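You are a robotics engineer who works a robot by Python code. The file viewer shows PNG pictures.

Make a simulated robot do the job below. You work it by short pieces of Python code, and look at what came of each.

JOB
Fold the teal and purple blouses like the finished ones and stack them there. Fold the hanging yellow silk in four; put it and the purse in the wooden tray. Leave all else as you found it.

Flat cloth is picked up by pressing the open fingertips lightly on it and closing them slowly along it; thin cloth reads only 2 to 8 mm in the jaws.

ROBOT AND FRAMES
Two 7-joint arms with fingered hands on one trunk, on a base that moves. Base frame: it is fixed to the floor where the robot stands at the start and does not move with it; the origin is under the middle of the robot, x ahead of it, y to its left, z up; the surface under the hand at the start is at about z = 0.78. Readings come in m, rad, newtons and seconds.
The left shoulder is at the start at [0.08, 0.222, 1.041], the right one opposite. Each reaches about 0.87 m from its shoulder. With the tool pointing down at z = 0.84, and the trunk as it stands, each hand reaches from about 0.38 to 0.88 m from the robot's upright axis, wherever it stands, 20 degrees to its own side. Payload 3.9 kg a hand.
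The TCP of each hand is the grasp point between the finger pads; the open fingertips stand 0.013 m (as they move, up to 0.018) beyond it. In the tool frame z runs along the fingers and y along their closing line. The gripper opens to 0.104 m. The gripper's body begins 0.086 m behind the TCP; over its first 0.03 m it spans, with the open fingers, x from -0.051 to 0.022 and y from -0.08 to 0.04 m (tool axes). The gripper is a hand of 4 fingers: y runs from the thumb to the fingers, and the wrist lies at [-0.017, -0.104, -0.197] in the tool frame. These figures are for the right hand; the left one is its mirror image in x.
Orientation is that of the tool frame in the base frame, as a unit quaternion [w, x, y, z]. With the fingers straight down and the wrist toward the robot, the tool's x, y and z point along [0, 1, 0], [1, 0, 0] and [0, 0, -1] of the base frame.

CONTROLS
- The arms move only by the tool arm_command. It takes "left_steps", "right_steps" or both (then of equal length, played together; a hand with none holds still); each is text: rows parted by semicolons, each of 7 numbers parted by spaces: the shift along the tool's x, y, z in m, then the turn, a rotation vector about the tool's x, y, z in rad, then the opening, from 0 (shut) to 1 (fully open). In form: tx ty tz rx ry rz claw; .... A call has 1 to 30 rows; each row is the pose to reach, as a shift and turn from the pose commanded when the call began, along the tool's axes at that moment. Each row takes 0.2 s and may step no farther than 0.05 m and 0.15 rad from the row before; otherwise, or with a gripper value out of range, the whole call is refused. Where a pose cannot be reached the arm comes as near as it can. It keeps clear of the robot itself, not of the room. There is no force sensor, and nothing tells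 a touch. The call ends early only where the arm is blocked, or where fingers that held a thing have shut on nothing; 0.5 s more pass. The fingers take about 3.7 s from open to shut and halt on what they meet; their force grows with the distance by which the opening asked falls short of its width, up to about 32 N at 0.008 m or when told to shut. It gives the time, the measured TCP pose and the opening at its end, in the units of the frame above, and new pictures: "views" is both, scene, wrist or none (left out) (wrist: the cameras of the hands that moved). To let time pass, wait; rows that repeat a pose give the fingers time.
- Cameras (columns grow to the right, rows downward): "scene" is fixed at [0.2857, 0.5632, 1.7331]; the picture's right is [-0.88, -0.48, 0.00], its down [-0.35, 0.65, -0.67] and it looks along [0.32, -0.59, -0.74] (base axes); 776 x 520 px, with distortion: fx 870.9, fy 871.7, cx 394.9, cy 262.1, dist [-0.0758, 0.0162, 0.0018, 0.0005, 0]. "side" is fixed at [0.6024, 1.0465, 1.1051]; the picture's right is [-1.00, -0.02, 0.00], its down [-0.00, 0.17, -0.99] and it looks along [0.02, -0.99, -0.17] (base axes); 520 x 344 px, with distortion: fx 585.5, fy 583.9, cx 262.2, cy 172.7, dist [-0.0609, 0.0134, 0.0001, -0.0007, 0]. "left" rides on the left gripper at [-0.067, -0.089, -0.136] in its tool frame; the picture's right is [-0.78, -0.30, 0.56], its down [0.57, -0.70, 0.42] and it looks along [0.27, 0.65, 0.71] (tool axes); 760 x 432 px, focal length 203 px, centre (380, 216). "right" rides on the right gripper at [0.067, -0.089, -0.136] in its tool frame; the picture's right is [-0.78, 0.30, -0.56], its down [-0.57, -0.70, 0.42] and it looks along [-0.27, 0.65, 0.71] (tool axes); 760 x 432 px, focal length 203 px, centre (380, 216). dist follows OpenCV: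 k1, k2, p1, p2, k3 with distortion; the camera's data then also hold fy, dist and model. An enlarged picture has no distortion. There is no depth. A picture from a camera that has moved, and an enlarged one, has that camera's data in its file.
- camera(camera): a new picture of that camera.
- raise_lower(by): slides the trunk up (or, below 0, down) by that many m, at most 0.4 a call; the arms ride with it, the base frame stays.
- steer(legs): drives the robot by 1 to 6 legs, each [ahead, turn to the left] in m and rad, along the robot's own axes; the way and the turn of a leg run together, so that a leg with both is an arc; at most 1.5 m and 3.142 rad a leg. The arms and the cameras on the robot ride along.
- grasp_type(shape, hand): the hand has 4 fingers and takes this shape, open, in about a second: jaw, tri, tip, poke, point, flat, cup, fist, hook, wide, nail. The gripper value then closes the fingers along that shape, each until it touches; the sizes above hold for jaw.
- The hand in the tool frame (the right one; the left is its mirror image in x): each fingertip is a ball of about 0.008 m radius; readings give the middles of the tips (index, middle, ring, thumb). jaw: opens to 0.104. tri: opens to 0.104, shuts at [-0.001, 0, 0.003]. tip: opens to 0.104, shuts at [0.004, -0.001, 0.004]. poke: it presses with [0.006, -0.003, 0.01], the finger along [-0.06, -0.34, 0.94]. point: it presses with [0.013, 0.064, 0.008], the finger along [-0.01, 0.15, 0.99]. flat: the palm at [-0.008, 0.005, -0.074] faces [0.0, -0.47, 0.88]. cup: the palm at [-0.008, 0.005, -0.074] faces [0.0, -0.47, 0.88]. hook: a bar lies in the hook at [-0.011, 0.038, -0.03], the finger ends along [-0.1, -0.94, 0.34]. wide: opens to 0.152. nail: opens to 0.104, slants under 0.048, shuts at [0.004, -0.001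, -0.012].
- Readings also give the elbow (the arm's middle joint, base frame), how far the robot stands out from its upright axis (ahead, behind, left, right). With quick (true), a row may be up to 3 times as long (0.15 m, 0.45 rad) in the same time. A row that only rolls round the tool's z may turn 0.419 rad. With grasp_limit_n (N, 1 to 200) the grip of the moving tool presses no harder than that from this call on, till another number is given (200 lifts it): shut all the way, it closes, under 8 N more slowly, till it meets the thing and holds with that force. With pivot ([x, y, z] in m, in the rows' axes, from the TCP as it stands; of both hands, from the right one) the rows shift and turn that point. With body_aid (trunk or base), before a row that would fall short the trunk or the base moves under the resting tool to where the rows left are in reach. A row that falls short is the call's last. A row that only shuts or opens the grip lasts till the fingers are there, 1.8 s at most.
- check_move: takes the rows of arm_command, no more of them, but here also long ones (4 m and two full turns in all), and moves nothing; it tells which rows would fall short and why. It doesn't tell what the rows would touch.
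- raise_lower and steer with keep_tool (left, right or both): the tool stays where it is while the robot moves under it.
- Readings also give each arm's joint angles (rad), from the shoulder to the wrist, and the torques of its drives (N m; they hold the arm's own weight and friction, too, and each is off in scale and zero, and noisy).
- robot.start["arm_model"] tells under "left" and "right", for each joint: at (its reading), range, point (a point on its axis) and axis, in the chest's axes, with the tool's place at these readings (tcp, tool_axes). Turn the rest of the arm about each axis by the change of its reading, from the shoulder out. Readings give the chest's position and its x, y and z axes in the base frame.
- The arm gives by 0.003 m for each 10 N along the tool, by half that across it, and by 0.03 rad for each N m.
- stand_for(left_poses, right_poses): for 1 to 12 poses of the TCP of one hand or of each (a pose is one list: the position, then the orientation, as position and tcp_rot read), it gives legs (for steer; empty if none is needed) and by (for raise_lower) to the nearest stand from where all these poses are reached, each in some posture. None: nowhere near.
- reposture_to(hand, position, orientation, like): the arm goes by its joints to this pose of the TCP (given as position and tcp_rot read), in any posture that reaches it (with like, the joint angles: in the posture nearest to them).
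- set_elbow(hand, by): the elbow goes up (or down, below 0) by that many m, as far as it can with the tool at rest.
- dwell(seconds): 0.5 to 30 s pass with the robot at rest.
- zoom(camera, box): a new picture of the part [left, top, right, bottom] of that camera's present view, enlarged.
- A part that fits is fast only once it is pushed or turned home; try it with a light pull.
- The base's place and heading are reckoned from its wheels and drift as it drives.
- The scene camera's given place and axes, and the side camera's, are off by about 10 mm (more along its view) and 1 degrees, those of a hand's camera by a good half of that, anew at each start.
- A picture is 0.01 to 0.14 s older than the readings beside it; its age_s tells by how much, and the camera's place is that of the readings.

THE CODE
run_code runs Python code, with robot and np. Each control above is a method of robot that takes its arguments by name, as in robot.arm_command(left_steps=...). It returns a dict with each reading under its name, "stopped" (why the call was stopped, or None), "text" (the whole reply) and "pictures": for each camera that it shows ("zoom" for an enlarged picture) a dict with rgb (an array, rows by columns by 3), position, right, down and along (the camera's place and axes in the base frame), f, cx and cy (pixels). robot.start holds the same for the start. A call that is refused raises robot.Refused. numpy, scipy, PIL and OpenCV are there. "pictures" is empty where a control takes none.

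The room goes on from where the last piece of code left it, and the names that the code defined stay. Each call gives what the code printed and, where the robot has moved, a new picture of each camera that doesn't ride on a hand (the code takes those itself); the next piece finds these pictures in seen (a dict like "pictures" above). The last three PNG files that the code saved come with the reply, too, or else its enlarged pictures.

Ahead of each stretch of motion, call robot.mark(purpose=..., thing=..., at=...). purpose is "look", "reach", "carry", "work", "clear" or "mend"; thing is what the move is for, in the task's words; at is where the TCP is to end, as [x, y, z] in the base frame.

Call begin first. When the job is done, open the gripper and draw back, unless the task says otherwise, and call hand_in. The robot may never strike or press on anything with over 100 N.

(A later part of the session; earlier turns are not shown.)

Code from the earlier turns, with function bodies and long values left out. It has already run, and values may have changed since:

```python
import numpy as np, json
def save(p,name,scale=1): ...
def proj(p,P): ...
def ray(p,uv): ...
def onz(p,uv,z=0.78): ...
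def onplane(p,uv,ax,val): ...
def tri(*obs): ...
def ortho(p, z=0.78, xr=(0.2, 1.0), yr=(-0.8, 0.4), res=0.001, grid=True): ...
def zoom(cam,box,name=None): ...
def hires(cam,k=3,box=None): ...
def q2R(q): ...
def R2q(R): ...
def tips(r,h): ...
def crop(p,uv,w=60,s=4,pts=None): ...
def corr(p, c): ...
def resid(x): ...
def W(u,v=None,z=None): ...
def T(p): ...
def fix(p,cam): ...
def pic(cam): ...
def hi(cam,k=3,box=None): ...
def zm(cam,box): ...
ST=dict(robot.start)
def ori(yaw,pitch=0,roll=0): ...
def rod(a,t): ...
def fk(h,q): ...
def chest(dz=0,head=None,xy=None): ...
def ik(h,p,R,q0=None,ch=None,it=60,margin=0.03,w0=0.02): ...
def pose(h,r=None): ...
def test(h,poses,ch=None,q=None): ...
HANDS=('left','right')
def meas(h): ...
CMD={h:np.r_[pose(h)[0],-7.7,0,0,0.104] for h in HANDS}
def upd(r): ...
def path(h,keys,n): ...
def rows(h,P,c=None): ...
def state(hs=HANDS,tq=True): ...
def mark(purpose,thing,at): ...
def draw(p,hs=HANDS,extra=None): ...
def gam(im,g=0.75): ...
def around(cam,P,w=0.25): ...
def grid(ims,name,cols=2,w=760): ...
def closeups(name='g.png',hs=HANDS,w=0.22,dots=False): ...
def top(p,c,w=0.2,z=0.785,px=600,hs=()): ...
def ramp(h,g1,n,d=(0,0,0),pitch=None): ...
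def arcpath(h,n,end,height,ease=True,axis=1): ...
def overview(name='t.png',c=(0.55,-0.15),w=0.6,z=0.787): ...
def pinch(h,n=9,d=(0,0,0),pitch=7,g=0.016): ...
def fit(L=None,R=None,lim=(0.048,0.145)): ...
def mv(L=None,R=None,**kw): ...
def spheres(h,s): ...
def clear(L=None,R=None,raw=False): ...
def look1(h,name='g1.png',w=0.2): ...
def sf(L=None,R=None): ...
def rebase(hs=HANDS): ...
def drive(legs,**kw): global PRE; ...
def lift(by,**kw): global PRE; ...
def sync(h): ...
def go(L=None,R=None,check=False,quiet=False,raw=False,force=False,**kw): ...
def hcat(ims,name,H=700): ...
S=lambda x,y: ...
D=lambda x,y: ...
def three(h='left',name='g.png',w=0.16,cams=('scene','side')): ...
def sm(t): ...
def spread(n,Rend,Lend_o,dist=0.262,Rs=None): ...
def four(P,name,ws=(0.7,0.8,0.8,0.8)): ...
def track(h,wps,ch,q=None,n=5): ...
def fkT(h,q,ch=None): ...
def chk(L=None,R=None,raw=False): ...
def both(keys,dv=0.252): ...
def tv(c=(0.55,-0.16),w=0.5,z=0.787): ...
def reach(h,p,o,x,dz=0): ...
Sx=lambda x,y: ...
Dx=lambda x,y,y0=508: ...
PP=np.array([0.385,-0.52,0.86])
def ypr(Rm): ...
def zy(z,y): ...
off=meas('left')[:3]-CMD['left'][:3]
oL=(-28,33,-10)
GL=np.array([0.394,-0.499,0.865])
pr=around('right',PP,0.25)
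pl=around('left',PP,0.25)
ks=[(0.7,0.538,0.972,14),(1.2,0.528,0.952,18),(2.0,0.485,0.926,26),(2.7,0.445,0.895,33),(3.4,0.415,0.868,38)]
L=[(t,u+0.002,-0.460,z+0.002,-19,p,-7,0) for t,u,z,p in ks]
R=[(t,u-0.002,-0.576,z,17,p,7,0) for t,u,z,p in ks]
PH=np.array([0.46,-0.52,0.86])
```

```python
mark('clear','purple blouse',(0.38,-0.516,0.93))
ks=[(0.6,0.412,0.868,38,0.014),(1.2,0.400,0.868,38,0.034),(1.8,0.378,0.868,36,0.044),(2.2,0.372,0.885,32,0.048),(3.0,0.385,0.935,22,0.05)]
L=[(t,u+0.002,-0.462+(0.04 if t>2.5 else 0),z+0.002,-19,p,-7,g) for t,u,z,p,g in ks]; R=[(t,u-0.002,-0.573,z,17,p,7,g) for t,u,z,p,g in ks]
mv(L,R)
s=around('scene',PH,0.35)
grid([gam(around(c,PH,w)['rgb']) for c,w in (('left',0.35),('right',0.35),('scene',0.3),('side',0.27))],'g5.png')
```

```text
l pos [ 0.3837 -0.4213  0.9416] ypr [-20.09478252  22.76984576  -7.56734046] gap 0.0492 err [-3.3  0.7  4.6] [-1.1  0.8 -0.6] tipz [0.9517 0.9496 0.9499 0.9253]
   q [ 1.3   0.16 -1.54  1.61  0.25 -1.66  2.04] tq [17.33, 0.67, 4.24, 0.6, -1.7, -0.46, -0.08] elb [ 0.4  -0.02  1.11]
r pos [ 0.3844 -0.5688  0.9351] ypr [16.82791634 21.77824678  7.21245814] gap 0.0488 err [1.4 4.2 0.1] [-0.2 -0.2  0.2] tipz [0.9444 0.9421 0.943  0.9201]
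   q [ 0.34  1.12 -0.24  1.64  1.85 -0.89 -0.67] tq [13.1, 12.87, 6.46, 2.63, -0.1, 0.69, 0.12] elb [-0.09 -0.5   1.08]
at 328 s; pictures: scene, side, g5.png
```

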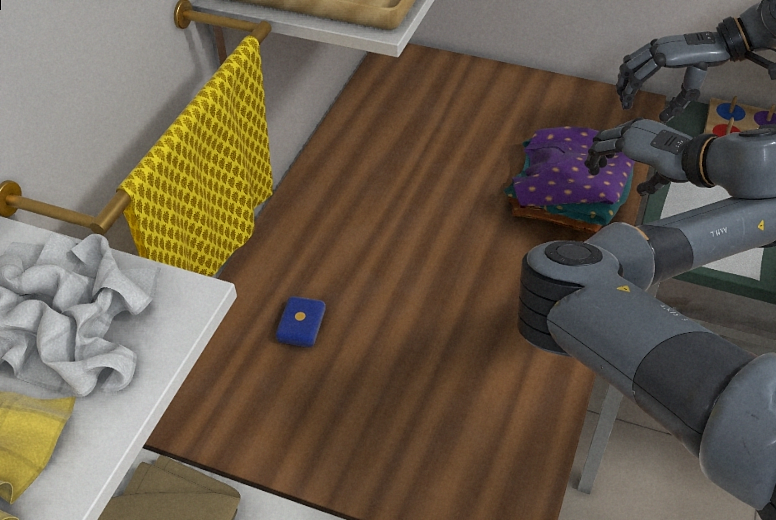

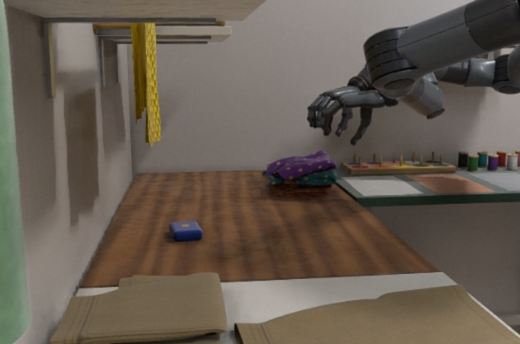

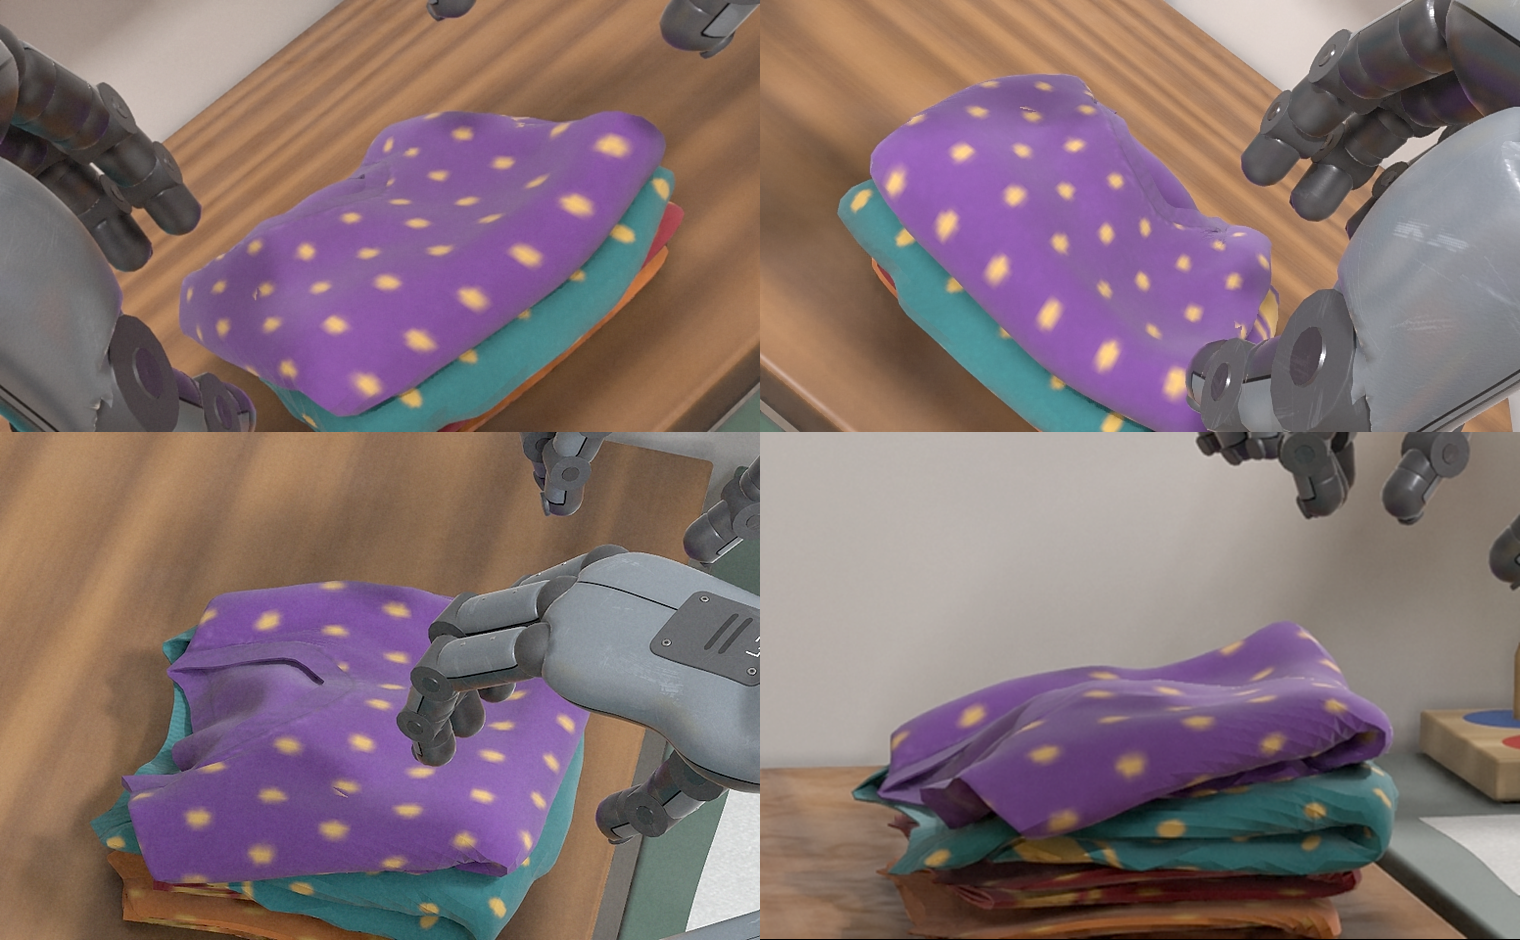

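```python
mark('work','purple blouse',(0.382,-0.52,0.838))
L=[(0.8,0.385,-0.468,0.88,-19,20,-5,0.05),(1.6,0.385,-0.472,0.838,-19,20,-5,0.05),(2.4,0.385,-0.466,0.885,-19,20,-5,0.05),(3.2,0.42,-0.38,0.95,-19,20,-5,0.05)]
R=[(0.8,0.381,-0.572,0.885,17,20,5,0.05),(1.6,0.381,-0.572,0.836,17,20,5,0.05),(2.4,0.381,-0.572,0.888,17,20,5,0.05),(3.2,0.41,-0.54,0.96,12,20,3,0.05)]
clear(L,R); mv(L,R)
grid([gam(around(c,PH,w)['rgb']) for c,w in (('left',0.35),('right',0.35),('scene',0.3),('side',0.27))],'g6.png')
```

```text
hand-hand clearance mm [76, 58, 39, 30, 28, 27, 26, 26, 26, 27, 29, 32, 39, 53, 65, 70]
l pos [ 0.4177 -0.3791  0.9541] ypr [-19.77542626  20.58819696  -5.58447325] gap 0.0496 err [-2.3  0.9  4.1] [-0.8  0.6 -0.6] tipz [0.9626 0.9613 0.9624 0.939 ]
   q [ 1.42  0.37 -1.61  1.8   0.41 -1.63  2.09] tq [17.81, 2.85, 4.48, -0.25, -1.65, -0.56, -0.12] elb [0.43 0.01 1.16]
r pos [ 0.4122 -0.5361  0.9596] ypr [11.85551141 19.63437689  3.17612935] gap 0.0488 err [ 2.2  3.9 -0.4] [-0.1 -0.4  0.2] tipz [0.9671 0.9662 0.9686 0.9456]
   q [ 0.38  1.19 -0.35  1.84  1.57 -0.74 -0.32] tq [12.5, 11.13, 7.16, 2.2, -0.5, 1.03, 0.02] elb [-0.08 -0.5   1.1 ]
at 332 s; pictures: scene, side, g6.png
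```

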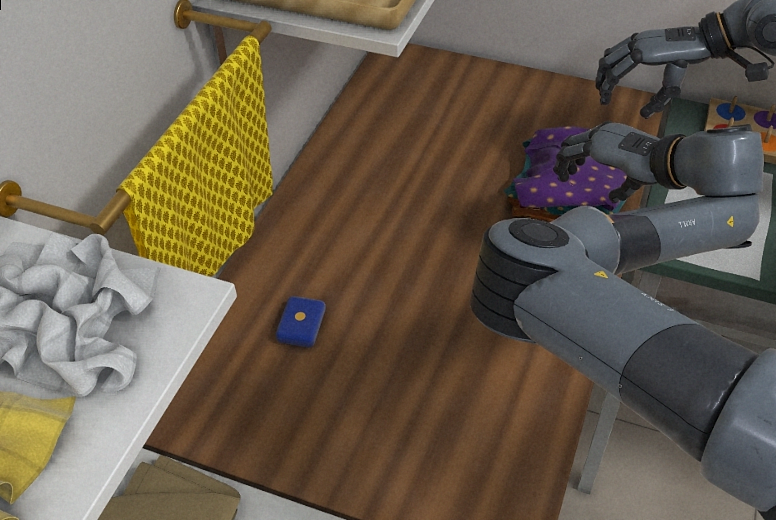

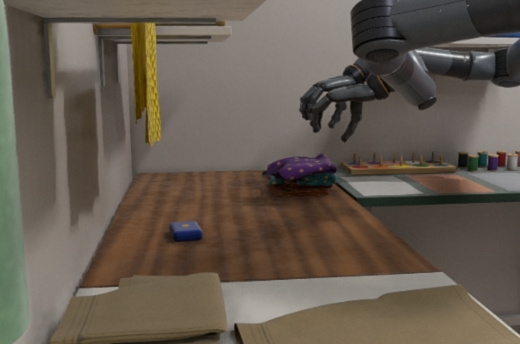

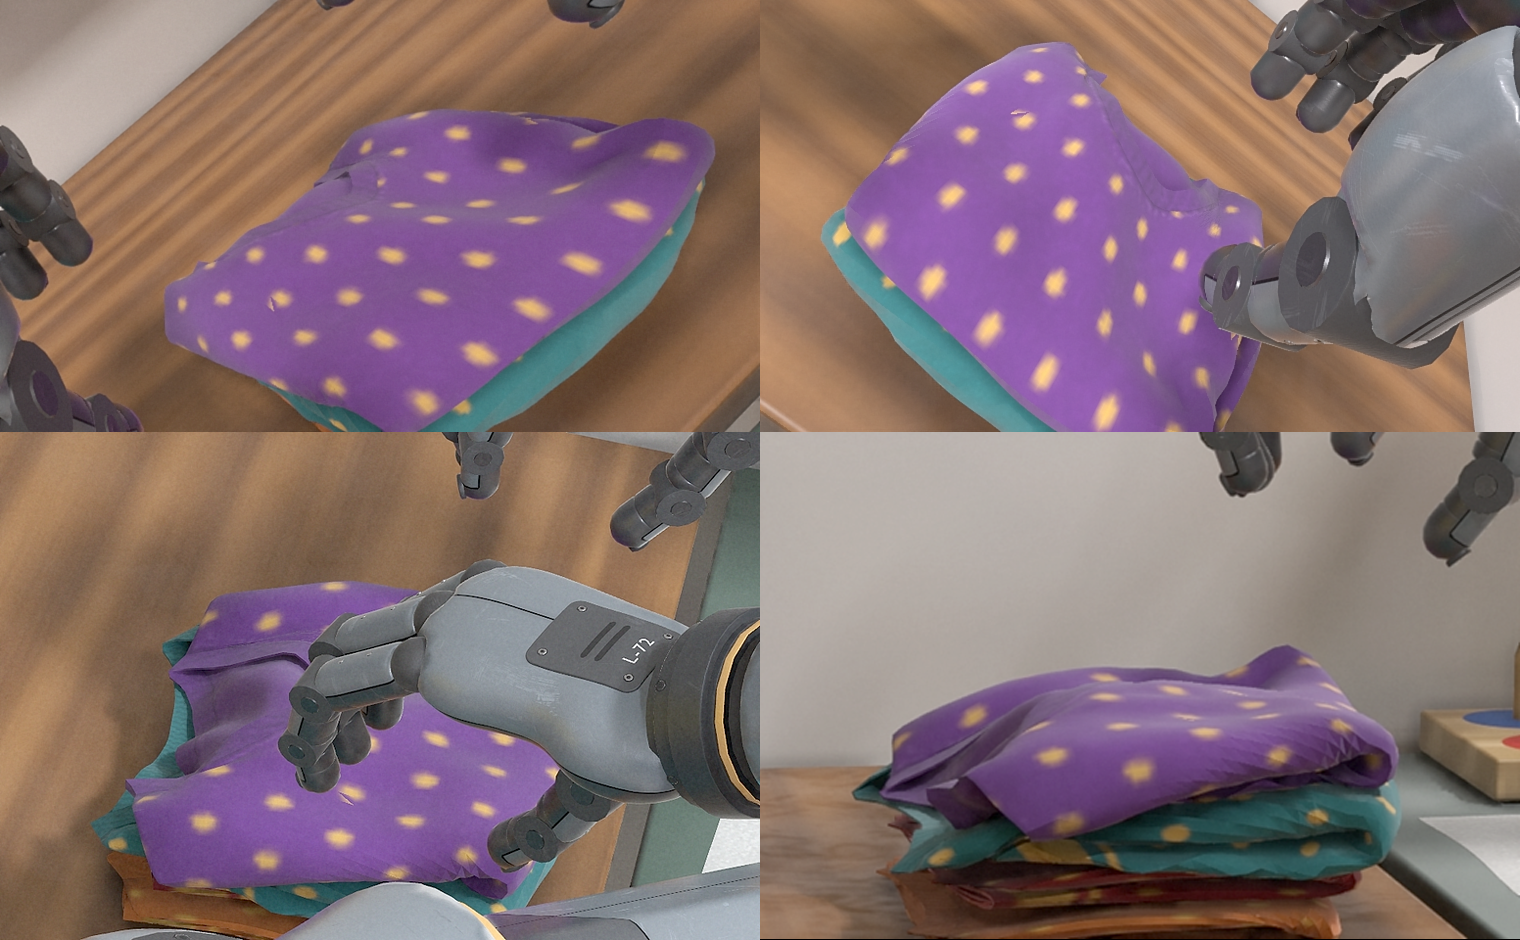

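```python
sK=hi('scene',3,[0,0,440,290]); dK=hi('side',5,[85,0,245,155])
hcat([gam(sK['rgb']),gam(dK['rgb'])],'g7.png',800)
print(sK['rgb'].shape,dK['rgb'].shape)
```

```text
(870, 1320, 3) (775, 800, 3)
at 332 s; pictures: none, as the robot has not moved
```

```python
save(gam(sK['rgb']),'g7.png'); save(gam(dK['rgb']),'g8.png')
```

```text
at 332 s; pictures: g7.png, g8.png
```

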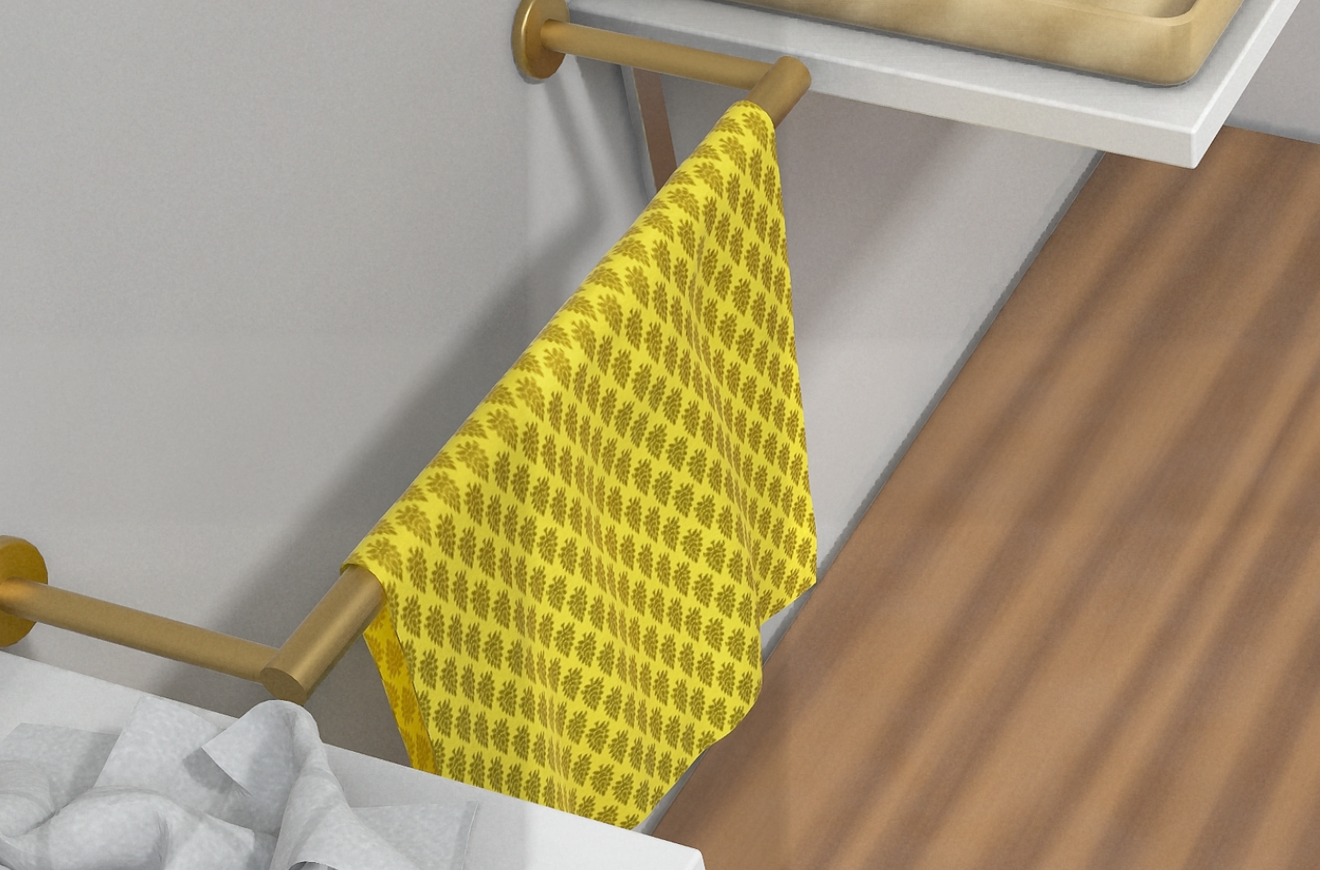

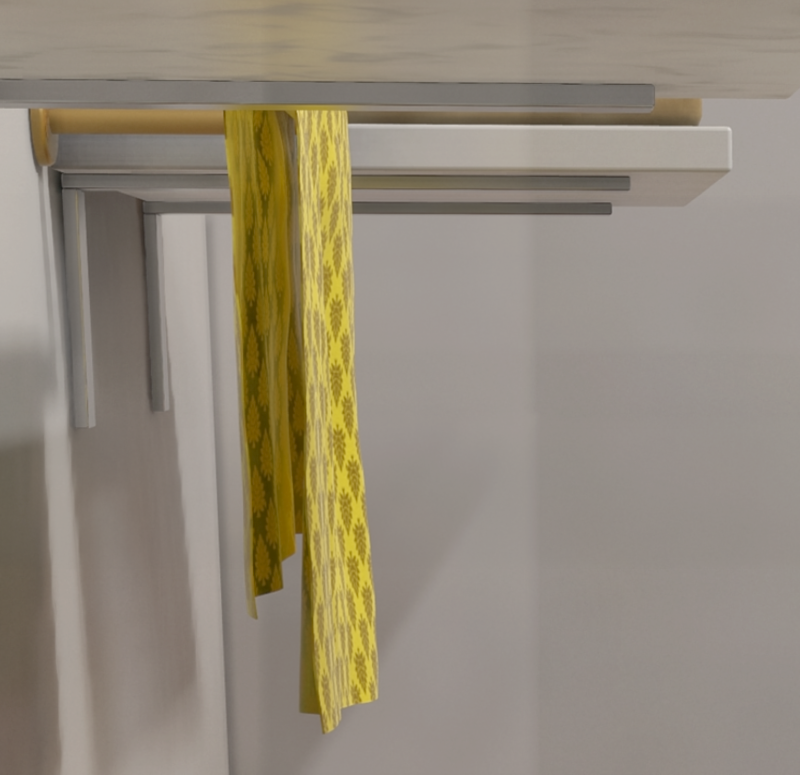

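```python
mark('reach','yellow silk',(0.80,-0.065,1.2))
drive([[0,0.374]])
for h in HANDS: sync(h)
L=[(2.6,0.665,0.04,1.25,0,55,0,0.05)]; R=[(2.6,0.665,-0.17,1.25,0,55,0,0.05)]
L=[(1.3,0.57,-0.06,1.10,0,38,-3,0.05)]+L; R=[(1.3,0.585,-0.235,1.11,15,38,0,0.05)]+R
clear(L,R); print(chk(L,R)); print(CMD)
```

```text
None [-0.0068, 0.0004, 0.004] [-0.0031, 0.0007, 1.1896]
l pos [ 0.5278 -0.1972  0.9542] ypr [ 1.87562905 20.58147678 -5.46168534] gap 0.0496 err [-2.3  0.9  4.1] [-0.8  0.6 -0.5] tipz [0.9627 0.9614 0.9626 0.9391]
   q [ 1.42  0.36 -1.61  1.8   0.41 -1.63  2.09] tq [18.49, 3.49, 4.85, 0.08, -1.74, -0.39, -0.06] elb [0.4  0.17 1.16]
r pos [ 0.5799 -0.3448  0.9596] ypr [33.51636106 19.71050264  3.14922602] gap 0.0488 err [ 2.2  3.9 -0.4] [-0.1 -0.3  0.1] tipz [0.9671 0.9663 0.9687 0.9455]
   q [ 0.38  1.19 -0.35  1.84  1.57 -0.74 -0.32] tq [12.85, 11.22, 6.86, 2.29, -0.7, 0.95, 0.12] elb [ 0.11 -0.5   1.1 ]
hand-hand clearance mm [68, 64, 59, 54, 48, 44, 41, 39, 36, 34, 33, 32, 32]
every row is in reach
{'left': array([ 0.52783719, -0.19720101,  0.9542    ,  1.87562905, 20.58147678,
       -5.46168534,  0.05      ]), 'right': array([ 0.57992912, -0.34481159,  0.9596    , 33.51636106, 19.71050264,
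        3.14922602,  0.05      ])}
at 334 s; pictures: scene, side
```

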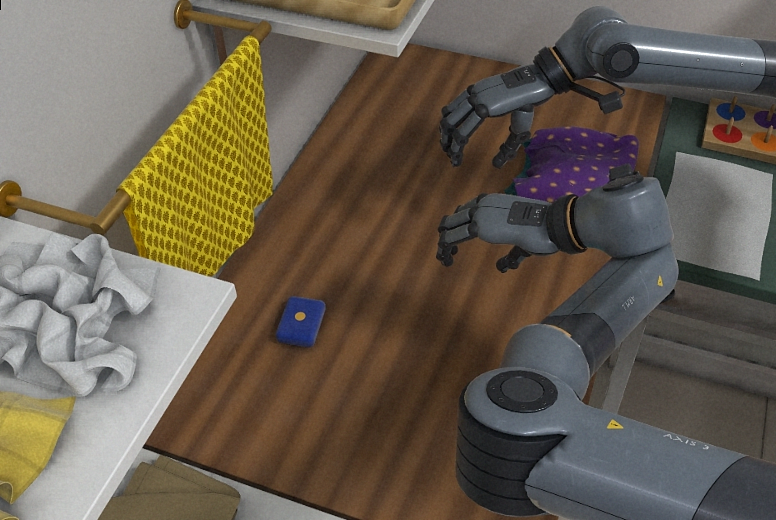

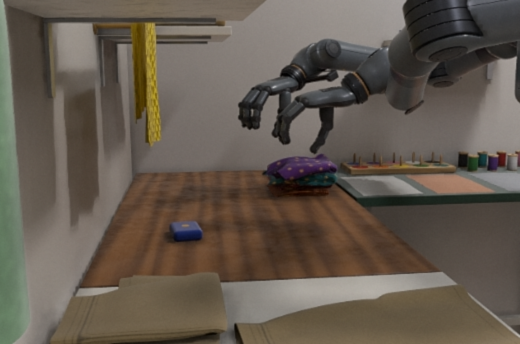

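```python
mv(L,R)
pL=pic('left'); pR=pic('right')
grid([gam(pL['rgb']),gam(pR['rgb'])],'g9.png')
```

```text
l pos [0.6645 0.0401 1.2501] ypr [ 0.05500788 55.00447188 -0.19967157] gap 0.0496 err [-0.5  0.1  0.1] [ 0.1  0.  -0.2] tipz [1.275  1.2756 1.2767 1.2203]
   q [ 1.62  1.27 -1.52  2.14  0.09 -1.32  1.81] tq [16.52, 3.41, 4.81, -2.26, -1.23, -0.36, 0.0] elb [0.33 0.39 1.29]
r pos [ 0.6647 -0.17    1.2501] ypr [-8.72937963e-03  5.48757907e+01  2.79743847e-02] gap 0.0488 err [-0.3  0.   0.1] [-0.  -0.1  0. ] tipz [1.2738 1.2748 1.277  1.2211]
   q [ 0.82  0.58 -0.52  1.96 -0.11 -1.06  0.91] tq [15.41, 3.88, 5.02, 3.19, -1.27, 0.81, 0.09] elb [ 0.26 -0.37  1.05]
at 337 s; pictures: scene, side, g9.png
```

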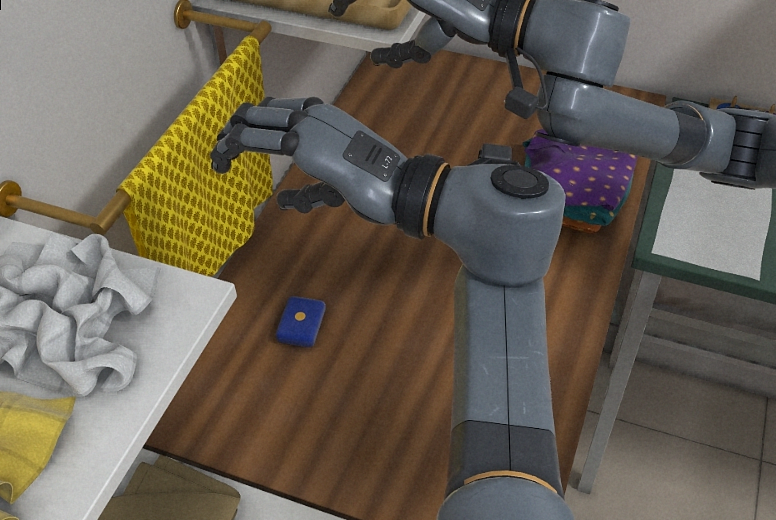

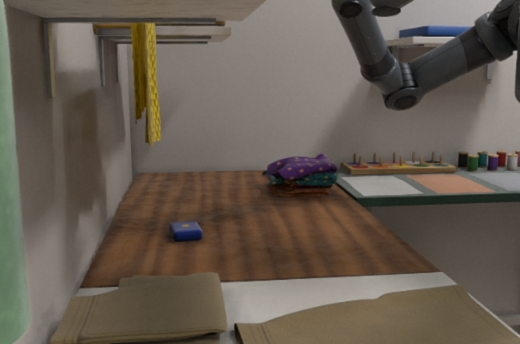

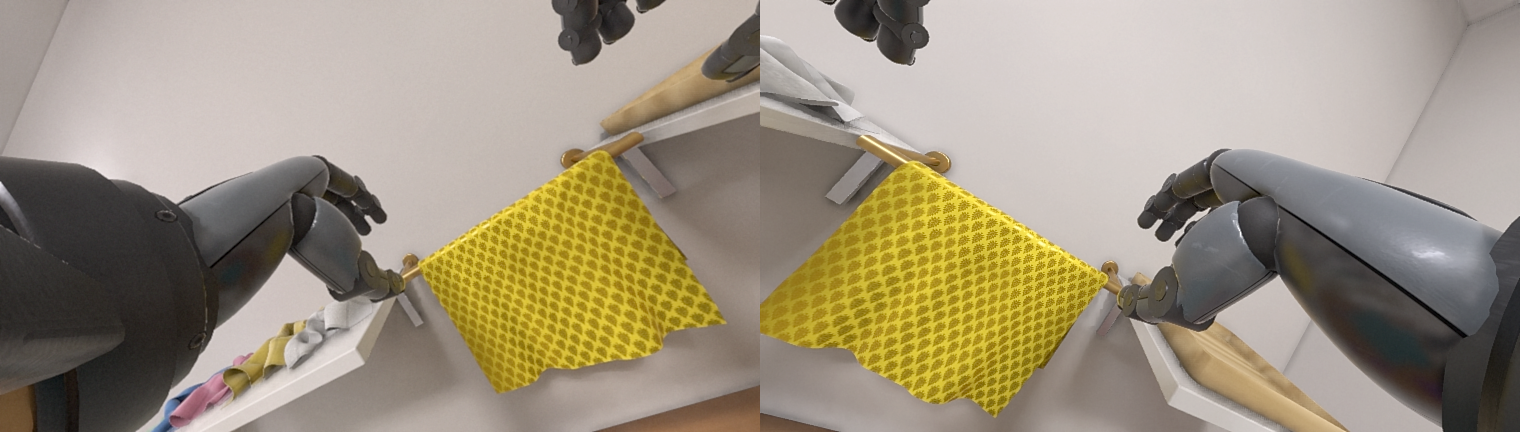

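```python
hL=hi('left',4,[380,110,750,410]); hR=hi('right',4,[60,110,430,425])
save(gam(hL['rgb']),'g1.png'); save(gam(hR['rgb']),'g2.png')
```

```text
at 337 s; pictures: g1.png, g2.png
```

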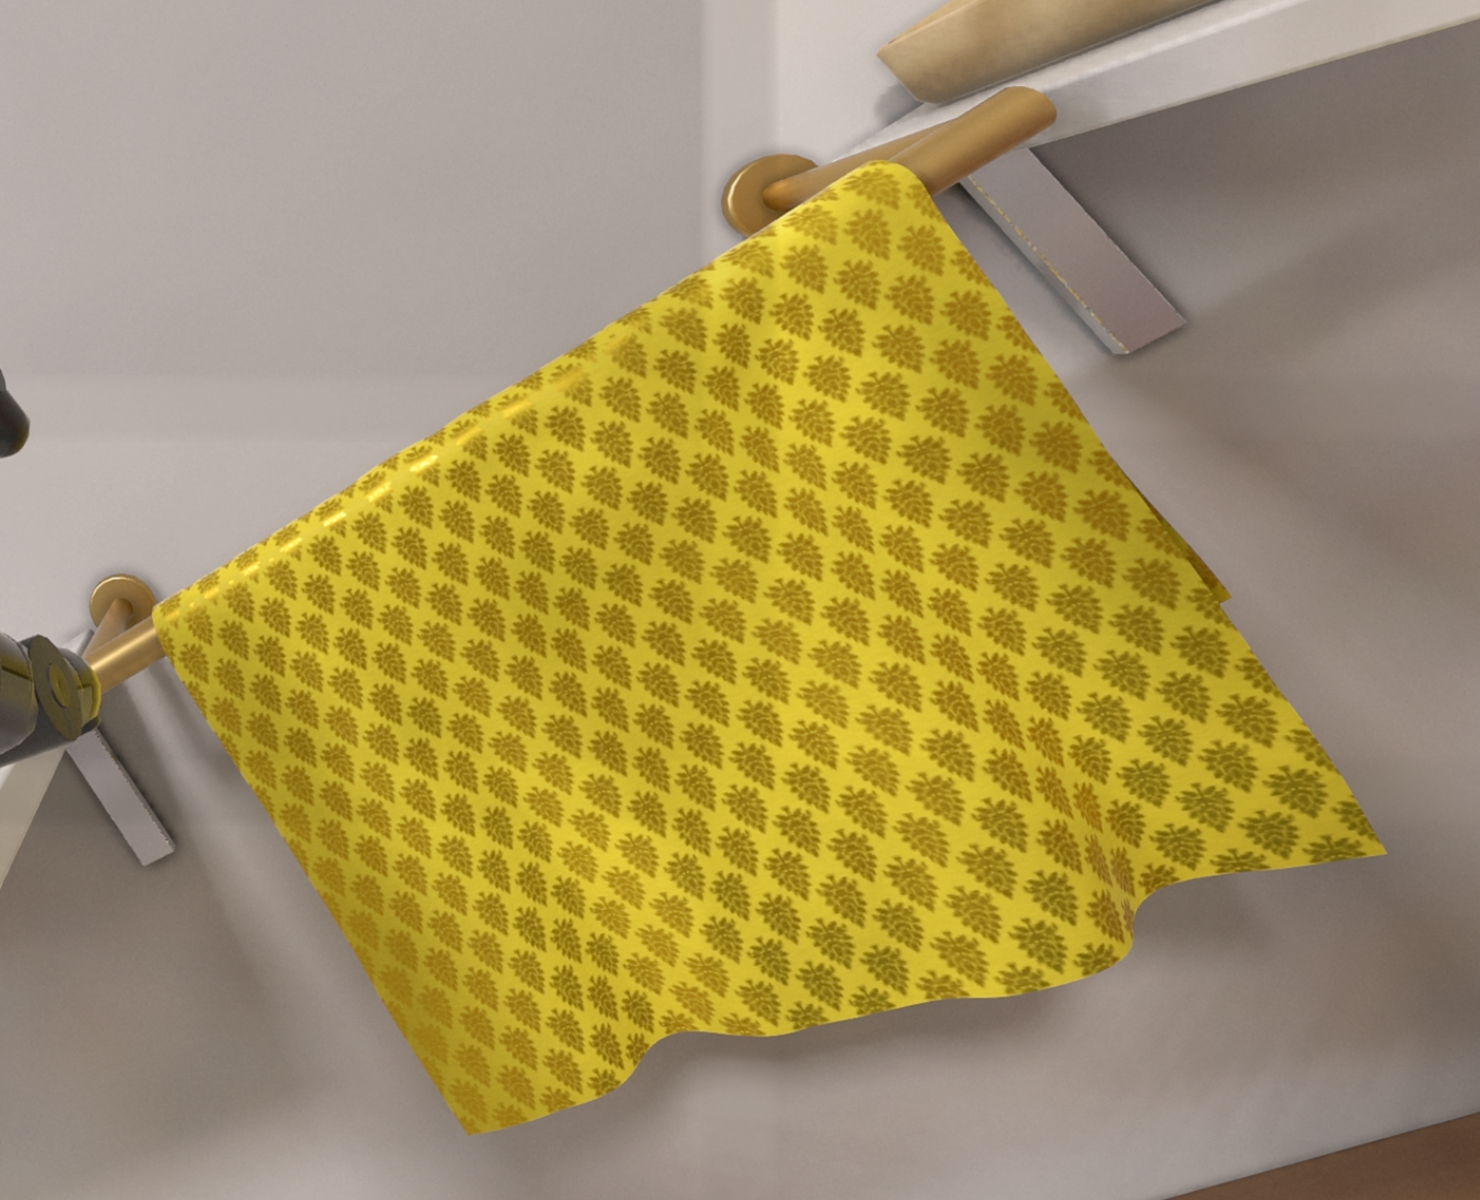

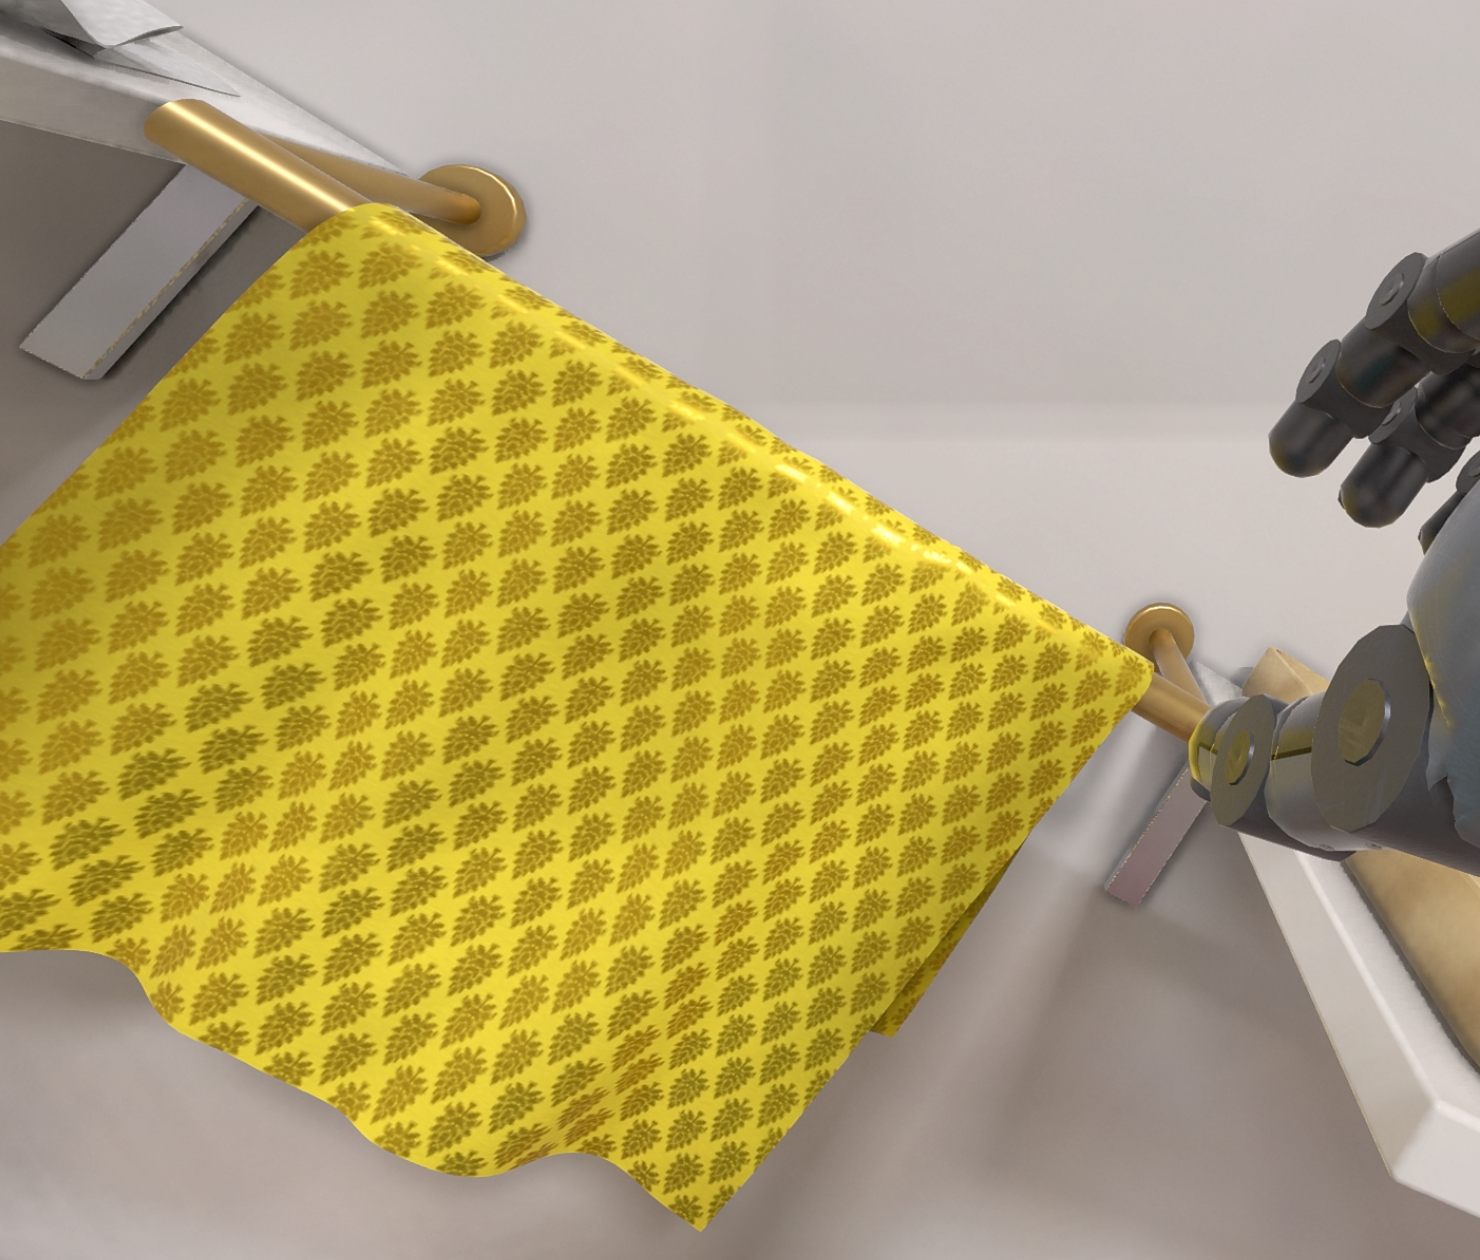

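```python
print('front BR',tri((hL,(1386,852)),(hR,(703,1230))),tri((sK,(816,582)),(dK,(378,698))),tri((hL,(1386,852)),(sK,(816,582)),(dK,(378,698))))
print('back BR',tri((hL,(1229,598)),(hR,(892,1036))),tri((hR,(892,1036)),(dK,(300,533))))
print('front BL',tri((hL,(470,1135)),(dK,(325,735))))
print('right edge at rod',tri((hL,(903,181)),(hR,(1143,687))),tri((hR,(1143,687)),(sK,(757,117))))
print('left edge at rod',tri((hL,(160,635)),(hR,(335,220))),tri((hL,(160,635)),(sK,(362,585))))
print('rod R end',tri((hL,(1030,106)),(sK,(795,72)))); print('rod L end',tri((hR,(175,122)),(sK,(285,685))))
print('flange L',tri((hL,(122,606)),(hR,(470,210))),'flange R',tri((hL,(772,195)),(hR,(1160,636))))
def onv(p,uv,v):
    d=ray(p,uv); return (p['position']+d*(v-p['position'][1])/d[1]).round(4)
def onu(p,uv,u):
    d=ray(p,uv); return (p['position']+d*(u-p['position'][0])/d[0]).round(4)
print('back BL',onv(dK,(255,617),0.06))
for u in (0.80,0.805,0.81):
    print(u,'R cam rod top/bot at right',onu(hR,(1165,678),u),onu(hR,(1146,716),u),' L cam at left',onu(hL,(140,624),u),onu(hL,(152,660),u))
```

```text
front BR (array([ 0.773 , -0.1701,  1.0027]), array([0.0006, 0.0006])) (array([ 0.8015, -0.1873,  0.9632]), array([0.0037, 0.0037])) (array([ 0.8034, -0.1869,  0.9666]), array([0.0071, 0.001 , 0.0073]))
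back BR (array([ 0.7893, -0.1893,  1.058 ]), array([0.001, 0.001])) (array([ 0.8278, -0.2018,  1.0256]), array([0.0024, 0.0024]))
front BL (array([0.8013, 0.0697, 0.9854]), array([0.0026, 0.0026]))
right edge at rod (array([ 0.7804, -0.1911,  1.1929]), array([0.0017, 0.0017])) (array([ 0.8065, -0.2009,  1.1862]), array([0.0018, 0.0018]))
left edge at rod (array([0.7821, 0.0528, 1.1919]), array([0.0018, 0.0018])) (array([0.8099, 0.0618, 1.1864]), array([0.0019, 0.0019]))
rod R end (array([ 0.8071, -0.2374,  1.1873]), array([0.0021, 0.0021]))
rod L end (array([0.8078, 0.1076, 1.1846]), array([0.0001, 0.0001]))
flange L (array([0.8887, 0.0891, 1.1915]), array([0.0013, 0.0013])) flange R (array([ 0.8763, -0.2149,  1.1929]), array([0.0026, 0.0026]))
back BL [0.8194 0.06   1.0178]
0.8 R cam rod top/bot at right [ 0.8    -0.2027  1.1928] [ 0.8    -0.2047  1.1783]  L cam at left [0.8    0.0618 1.1972] [0.8    0.0659 1.1837]
0.805 R cam rod top/bot at right [ 0.805  -0.2044  1.1917] [ 0.805  -0.2064  1.1769]  L cam at left [0.805  0.0632 1.1963] [0.805  0.0674 1.1825]
0.81 R cam rod top/bot at right [ 0.81   -0.2061  1.1906] [ 0.81   -0.2081  1.1755]  L cam at left [0.81   0.0646 1.1954] [0.81   0.0689 1.1814]
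at 337 s; pictures: none, as the robot has not moved
```

```python
mark('reach','yellow silk',(0.805,-0.07,1.188))
mv([(1.6,0.762,0.041,1.203,0,68,0,0.046)],[(1.6,0.762,-0.182,1.198,0,68,0,0.046)])
h2L=around('left',(0.805,0.06,1.187),0.16); h2R=around('right',(0.805,-0.2,1.187),0.16)
def rodpts(v0,v1,u=0.809,z=1.187): return np.array([[u,v,z] for v in np.linspace(v0,v1,6)])
grid([gam(draw(h2L,extra=rodpts(0.012,0.112))),gam(draw(h2R,extra=rodpts(-0.25,-0.15)))],'g3.png')
s=around('scene',(0.80,-0.07,1.19),0.45); save(gam(draw(s,extra=rodpts(-0.2,0.062))),'g4.png')
```

```text
l pos [0.7617 0.0408 1.2025] ypr [3.66386038e-02 6.79990973e+01 1.60844136e-01] gap 0.0467 err [-0.3 -0.2 -0.5] [ 0.  -0.   0.2] tipz [1.2291 1.2297 1.2315 1.1715]
   q [ 1.49  1.06 -1.63  1.7  -0.35 -1.18  2.08] tq [20.41, 5.72, 5.24, -1.53, -0.57, -0.62, -0.16] elb [0.36 0.35 1.24]
r pos [ 0.7617 -0.1819  1.1971] ypr [ 0.17065253 67.99306737  0.07044403] gap 0.0465 err [-0.3  0.1 -0.9] [ 0.2 -0.   0.1] tipz [1.2244 1.2242 1.226  1.1662]
   q [ 0.76  0.35 -0.43  1.45 -0.73 -0.48  1.24] tq [17.66, 3.04, 3.81, 5.26, -0.58, 0.38, 0.07] elb [ 0.26 -0.32  1.01]
at 340 s; pictures: scene, side, g3.png, g4.png
```

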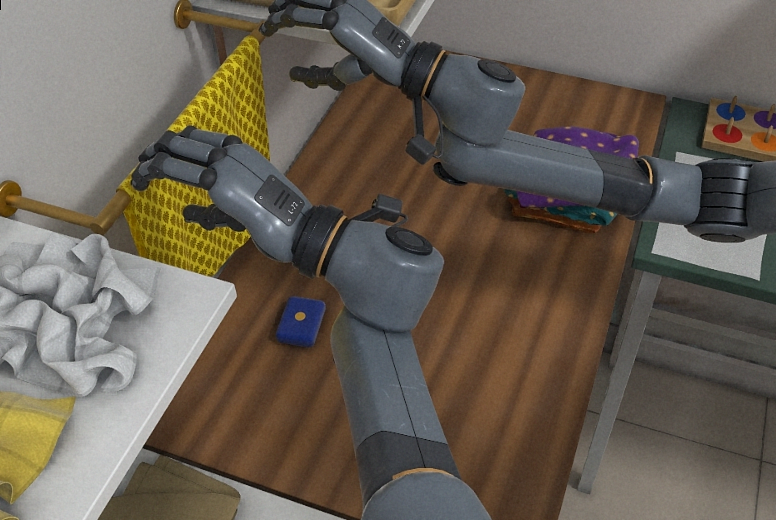

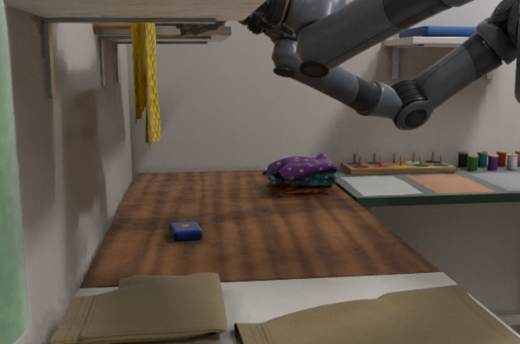

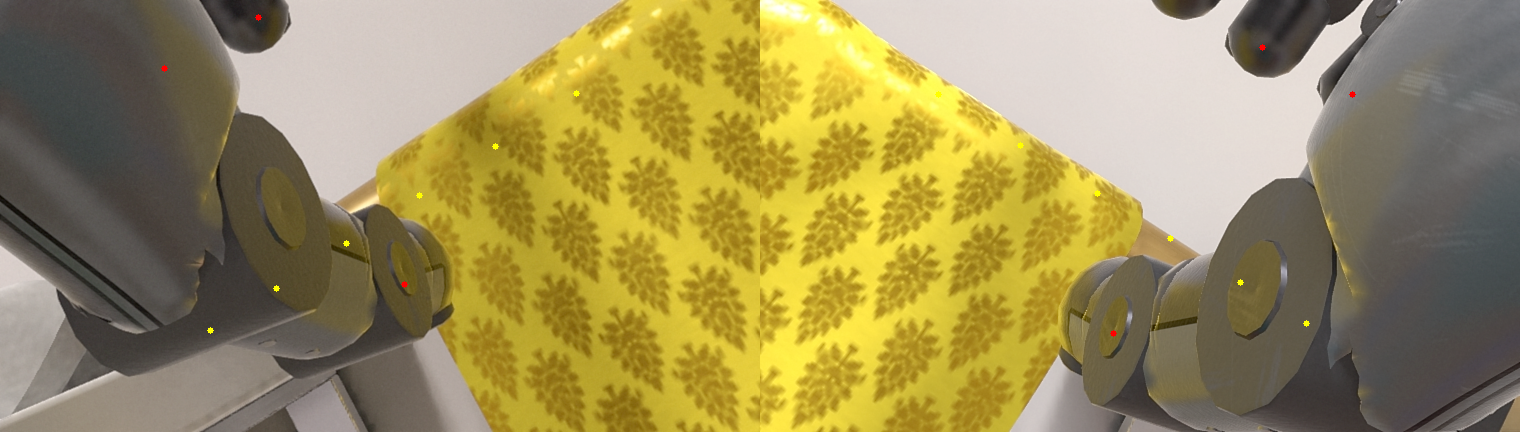

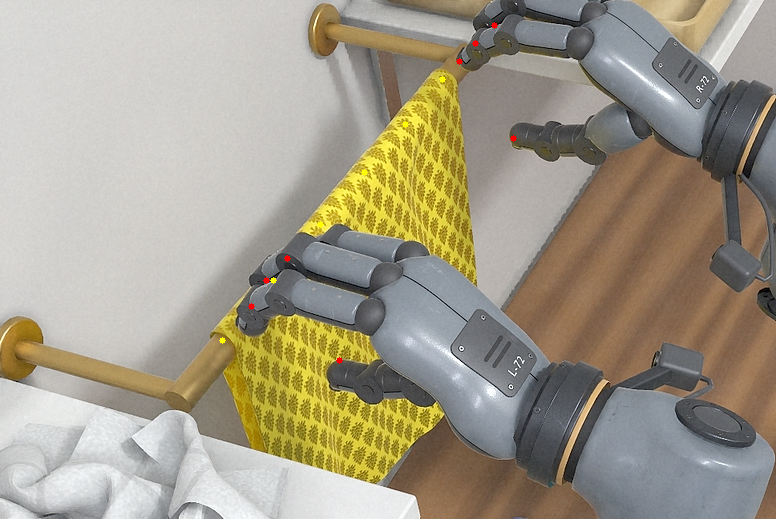

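```python
print('L',tri((hL,(157,620)),(h2L,(377,178))),tri((hL,(160,635)),(h2L,(381,197))))
print('R',tri((hR,(1152,672)),(h2R,(381,212))),tri((hR,(1143,690)),(h2R,(377,232))))
for u in (0.803,0.809): print(u,onu(h2L,(355,192),u),onu(h2R,(390,221),u),onu(h2R,(375,256),u),onu(h2R,(200,68),u),onu(h2L,(560,44),u))
print('wall flange',tri((hR,(1160,636)),(sK,(538,35))),tri((hL,(122,606)),(sK,(5,588))))
```

```text
L (array([0.8046, 0.0566, 1.1944]), array([0., 0.])) (array([0.8013, 0.0574, 1.19  ]), array([0.0008, 0.0008]))
R (array([ 0.8137, -0.2023,  1.189 ]), array([0.0005, 0.0005])) (array([ 0.8047, -0.2001,  1.1842]), array([0.0002, 0.0002]))
0.803 [0.803  0.0619 1.1943] [ 0.803  -0.201   1.1873] [ 0.803  -0.2018  1.1797] [ 0.803  -0.1498  1.1929] [0.803  0.0082 1.1962]
0.809 [0.809  0.0643 1.1951] [ 0.809  -0.2037  1.1879] [ 0.809  -0.2044  1.18  ] [ 0.809  -0.1508  1.1937] [0.809  0.0091 1.1971]
wall flange (array([ 0.9149, -0.2277,  1.1839]), array([0.001, 0.001])) (array([0.9147, 0.0988, 1.1865]), array([0.003, 0.003]))
at 340 s; pictures: none, as the robot has not moved
```

```python
R=[(0.6,0.772,-0.182,1.172,0,68,0,0.046),(1.0,0.7822,-0.182,1.1682),(1.4,0.7875,-0.182,1.1715),(1.8,0.793,-0.182,1.1725),(2.2,0.7995,-0.182,1.1715)]
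L=[(1.2,0.785,0.041,1.195,0,68,0,0.044),(2.2,0.806,0.041,1.189,0,68,0,0.036)]
go(L,R)
d2=hi('side',5,[85,0,245,155]); h3L=around('left',(0.805,0.05,1.187),0.14); h3R=around('right',(0.805,-0.19,1.187),0.14)
grid([gam(h3L['rgb']),gam(h3R['rgb']),gam(dK['rgb']),gam(d2['rgb'])],'g5.png')
```

```text
l pos [0.805  0.0413 1.1894] ypr [3.66386038e-02 6.79990973e+01 1.60844136e-01] gap 0.0363 err [-1.   0.3  0.4] [ 0.  -0.   0.2] tipz [1.2114 1.2116 1.2136 1.1633]
   q [ 1.48  0.97 -1.65  1.5  -0.38 -1.09  2.15] tq [21.93, 5.7, 5.45, -1.71, -0.39, -0.75, -0.09] elb [0.38 0.33 1.23]
r pos [ 0.7986 -0.1826  1.1716] ypr [ 0.17065253 67.99306737  0.07044403] gap 0.0465 err [-0.9 -0.6  0.1] [ 0.2 -0.   0.1] tipz [1.1989 1.1987 1.2005 1.1407]
   q [ 0.8   0.24 -0.33  1.21 -1.01 -0.32  1.43] tq [19.25, 1.73, 2.78, 5.48, -0.25, 0.27, 0.05] elb [ 0.27 -0.29  1.02]
at 343 s; pictures: scene, side, g5.png
```

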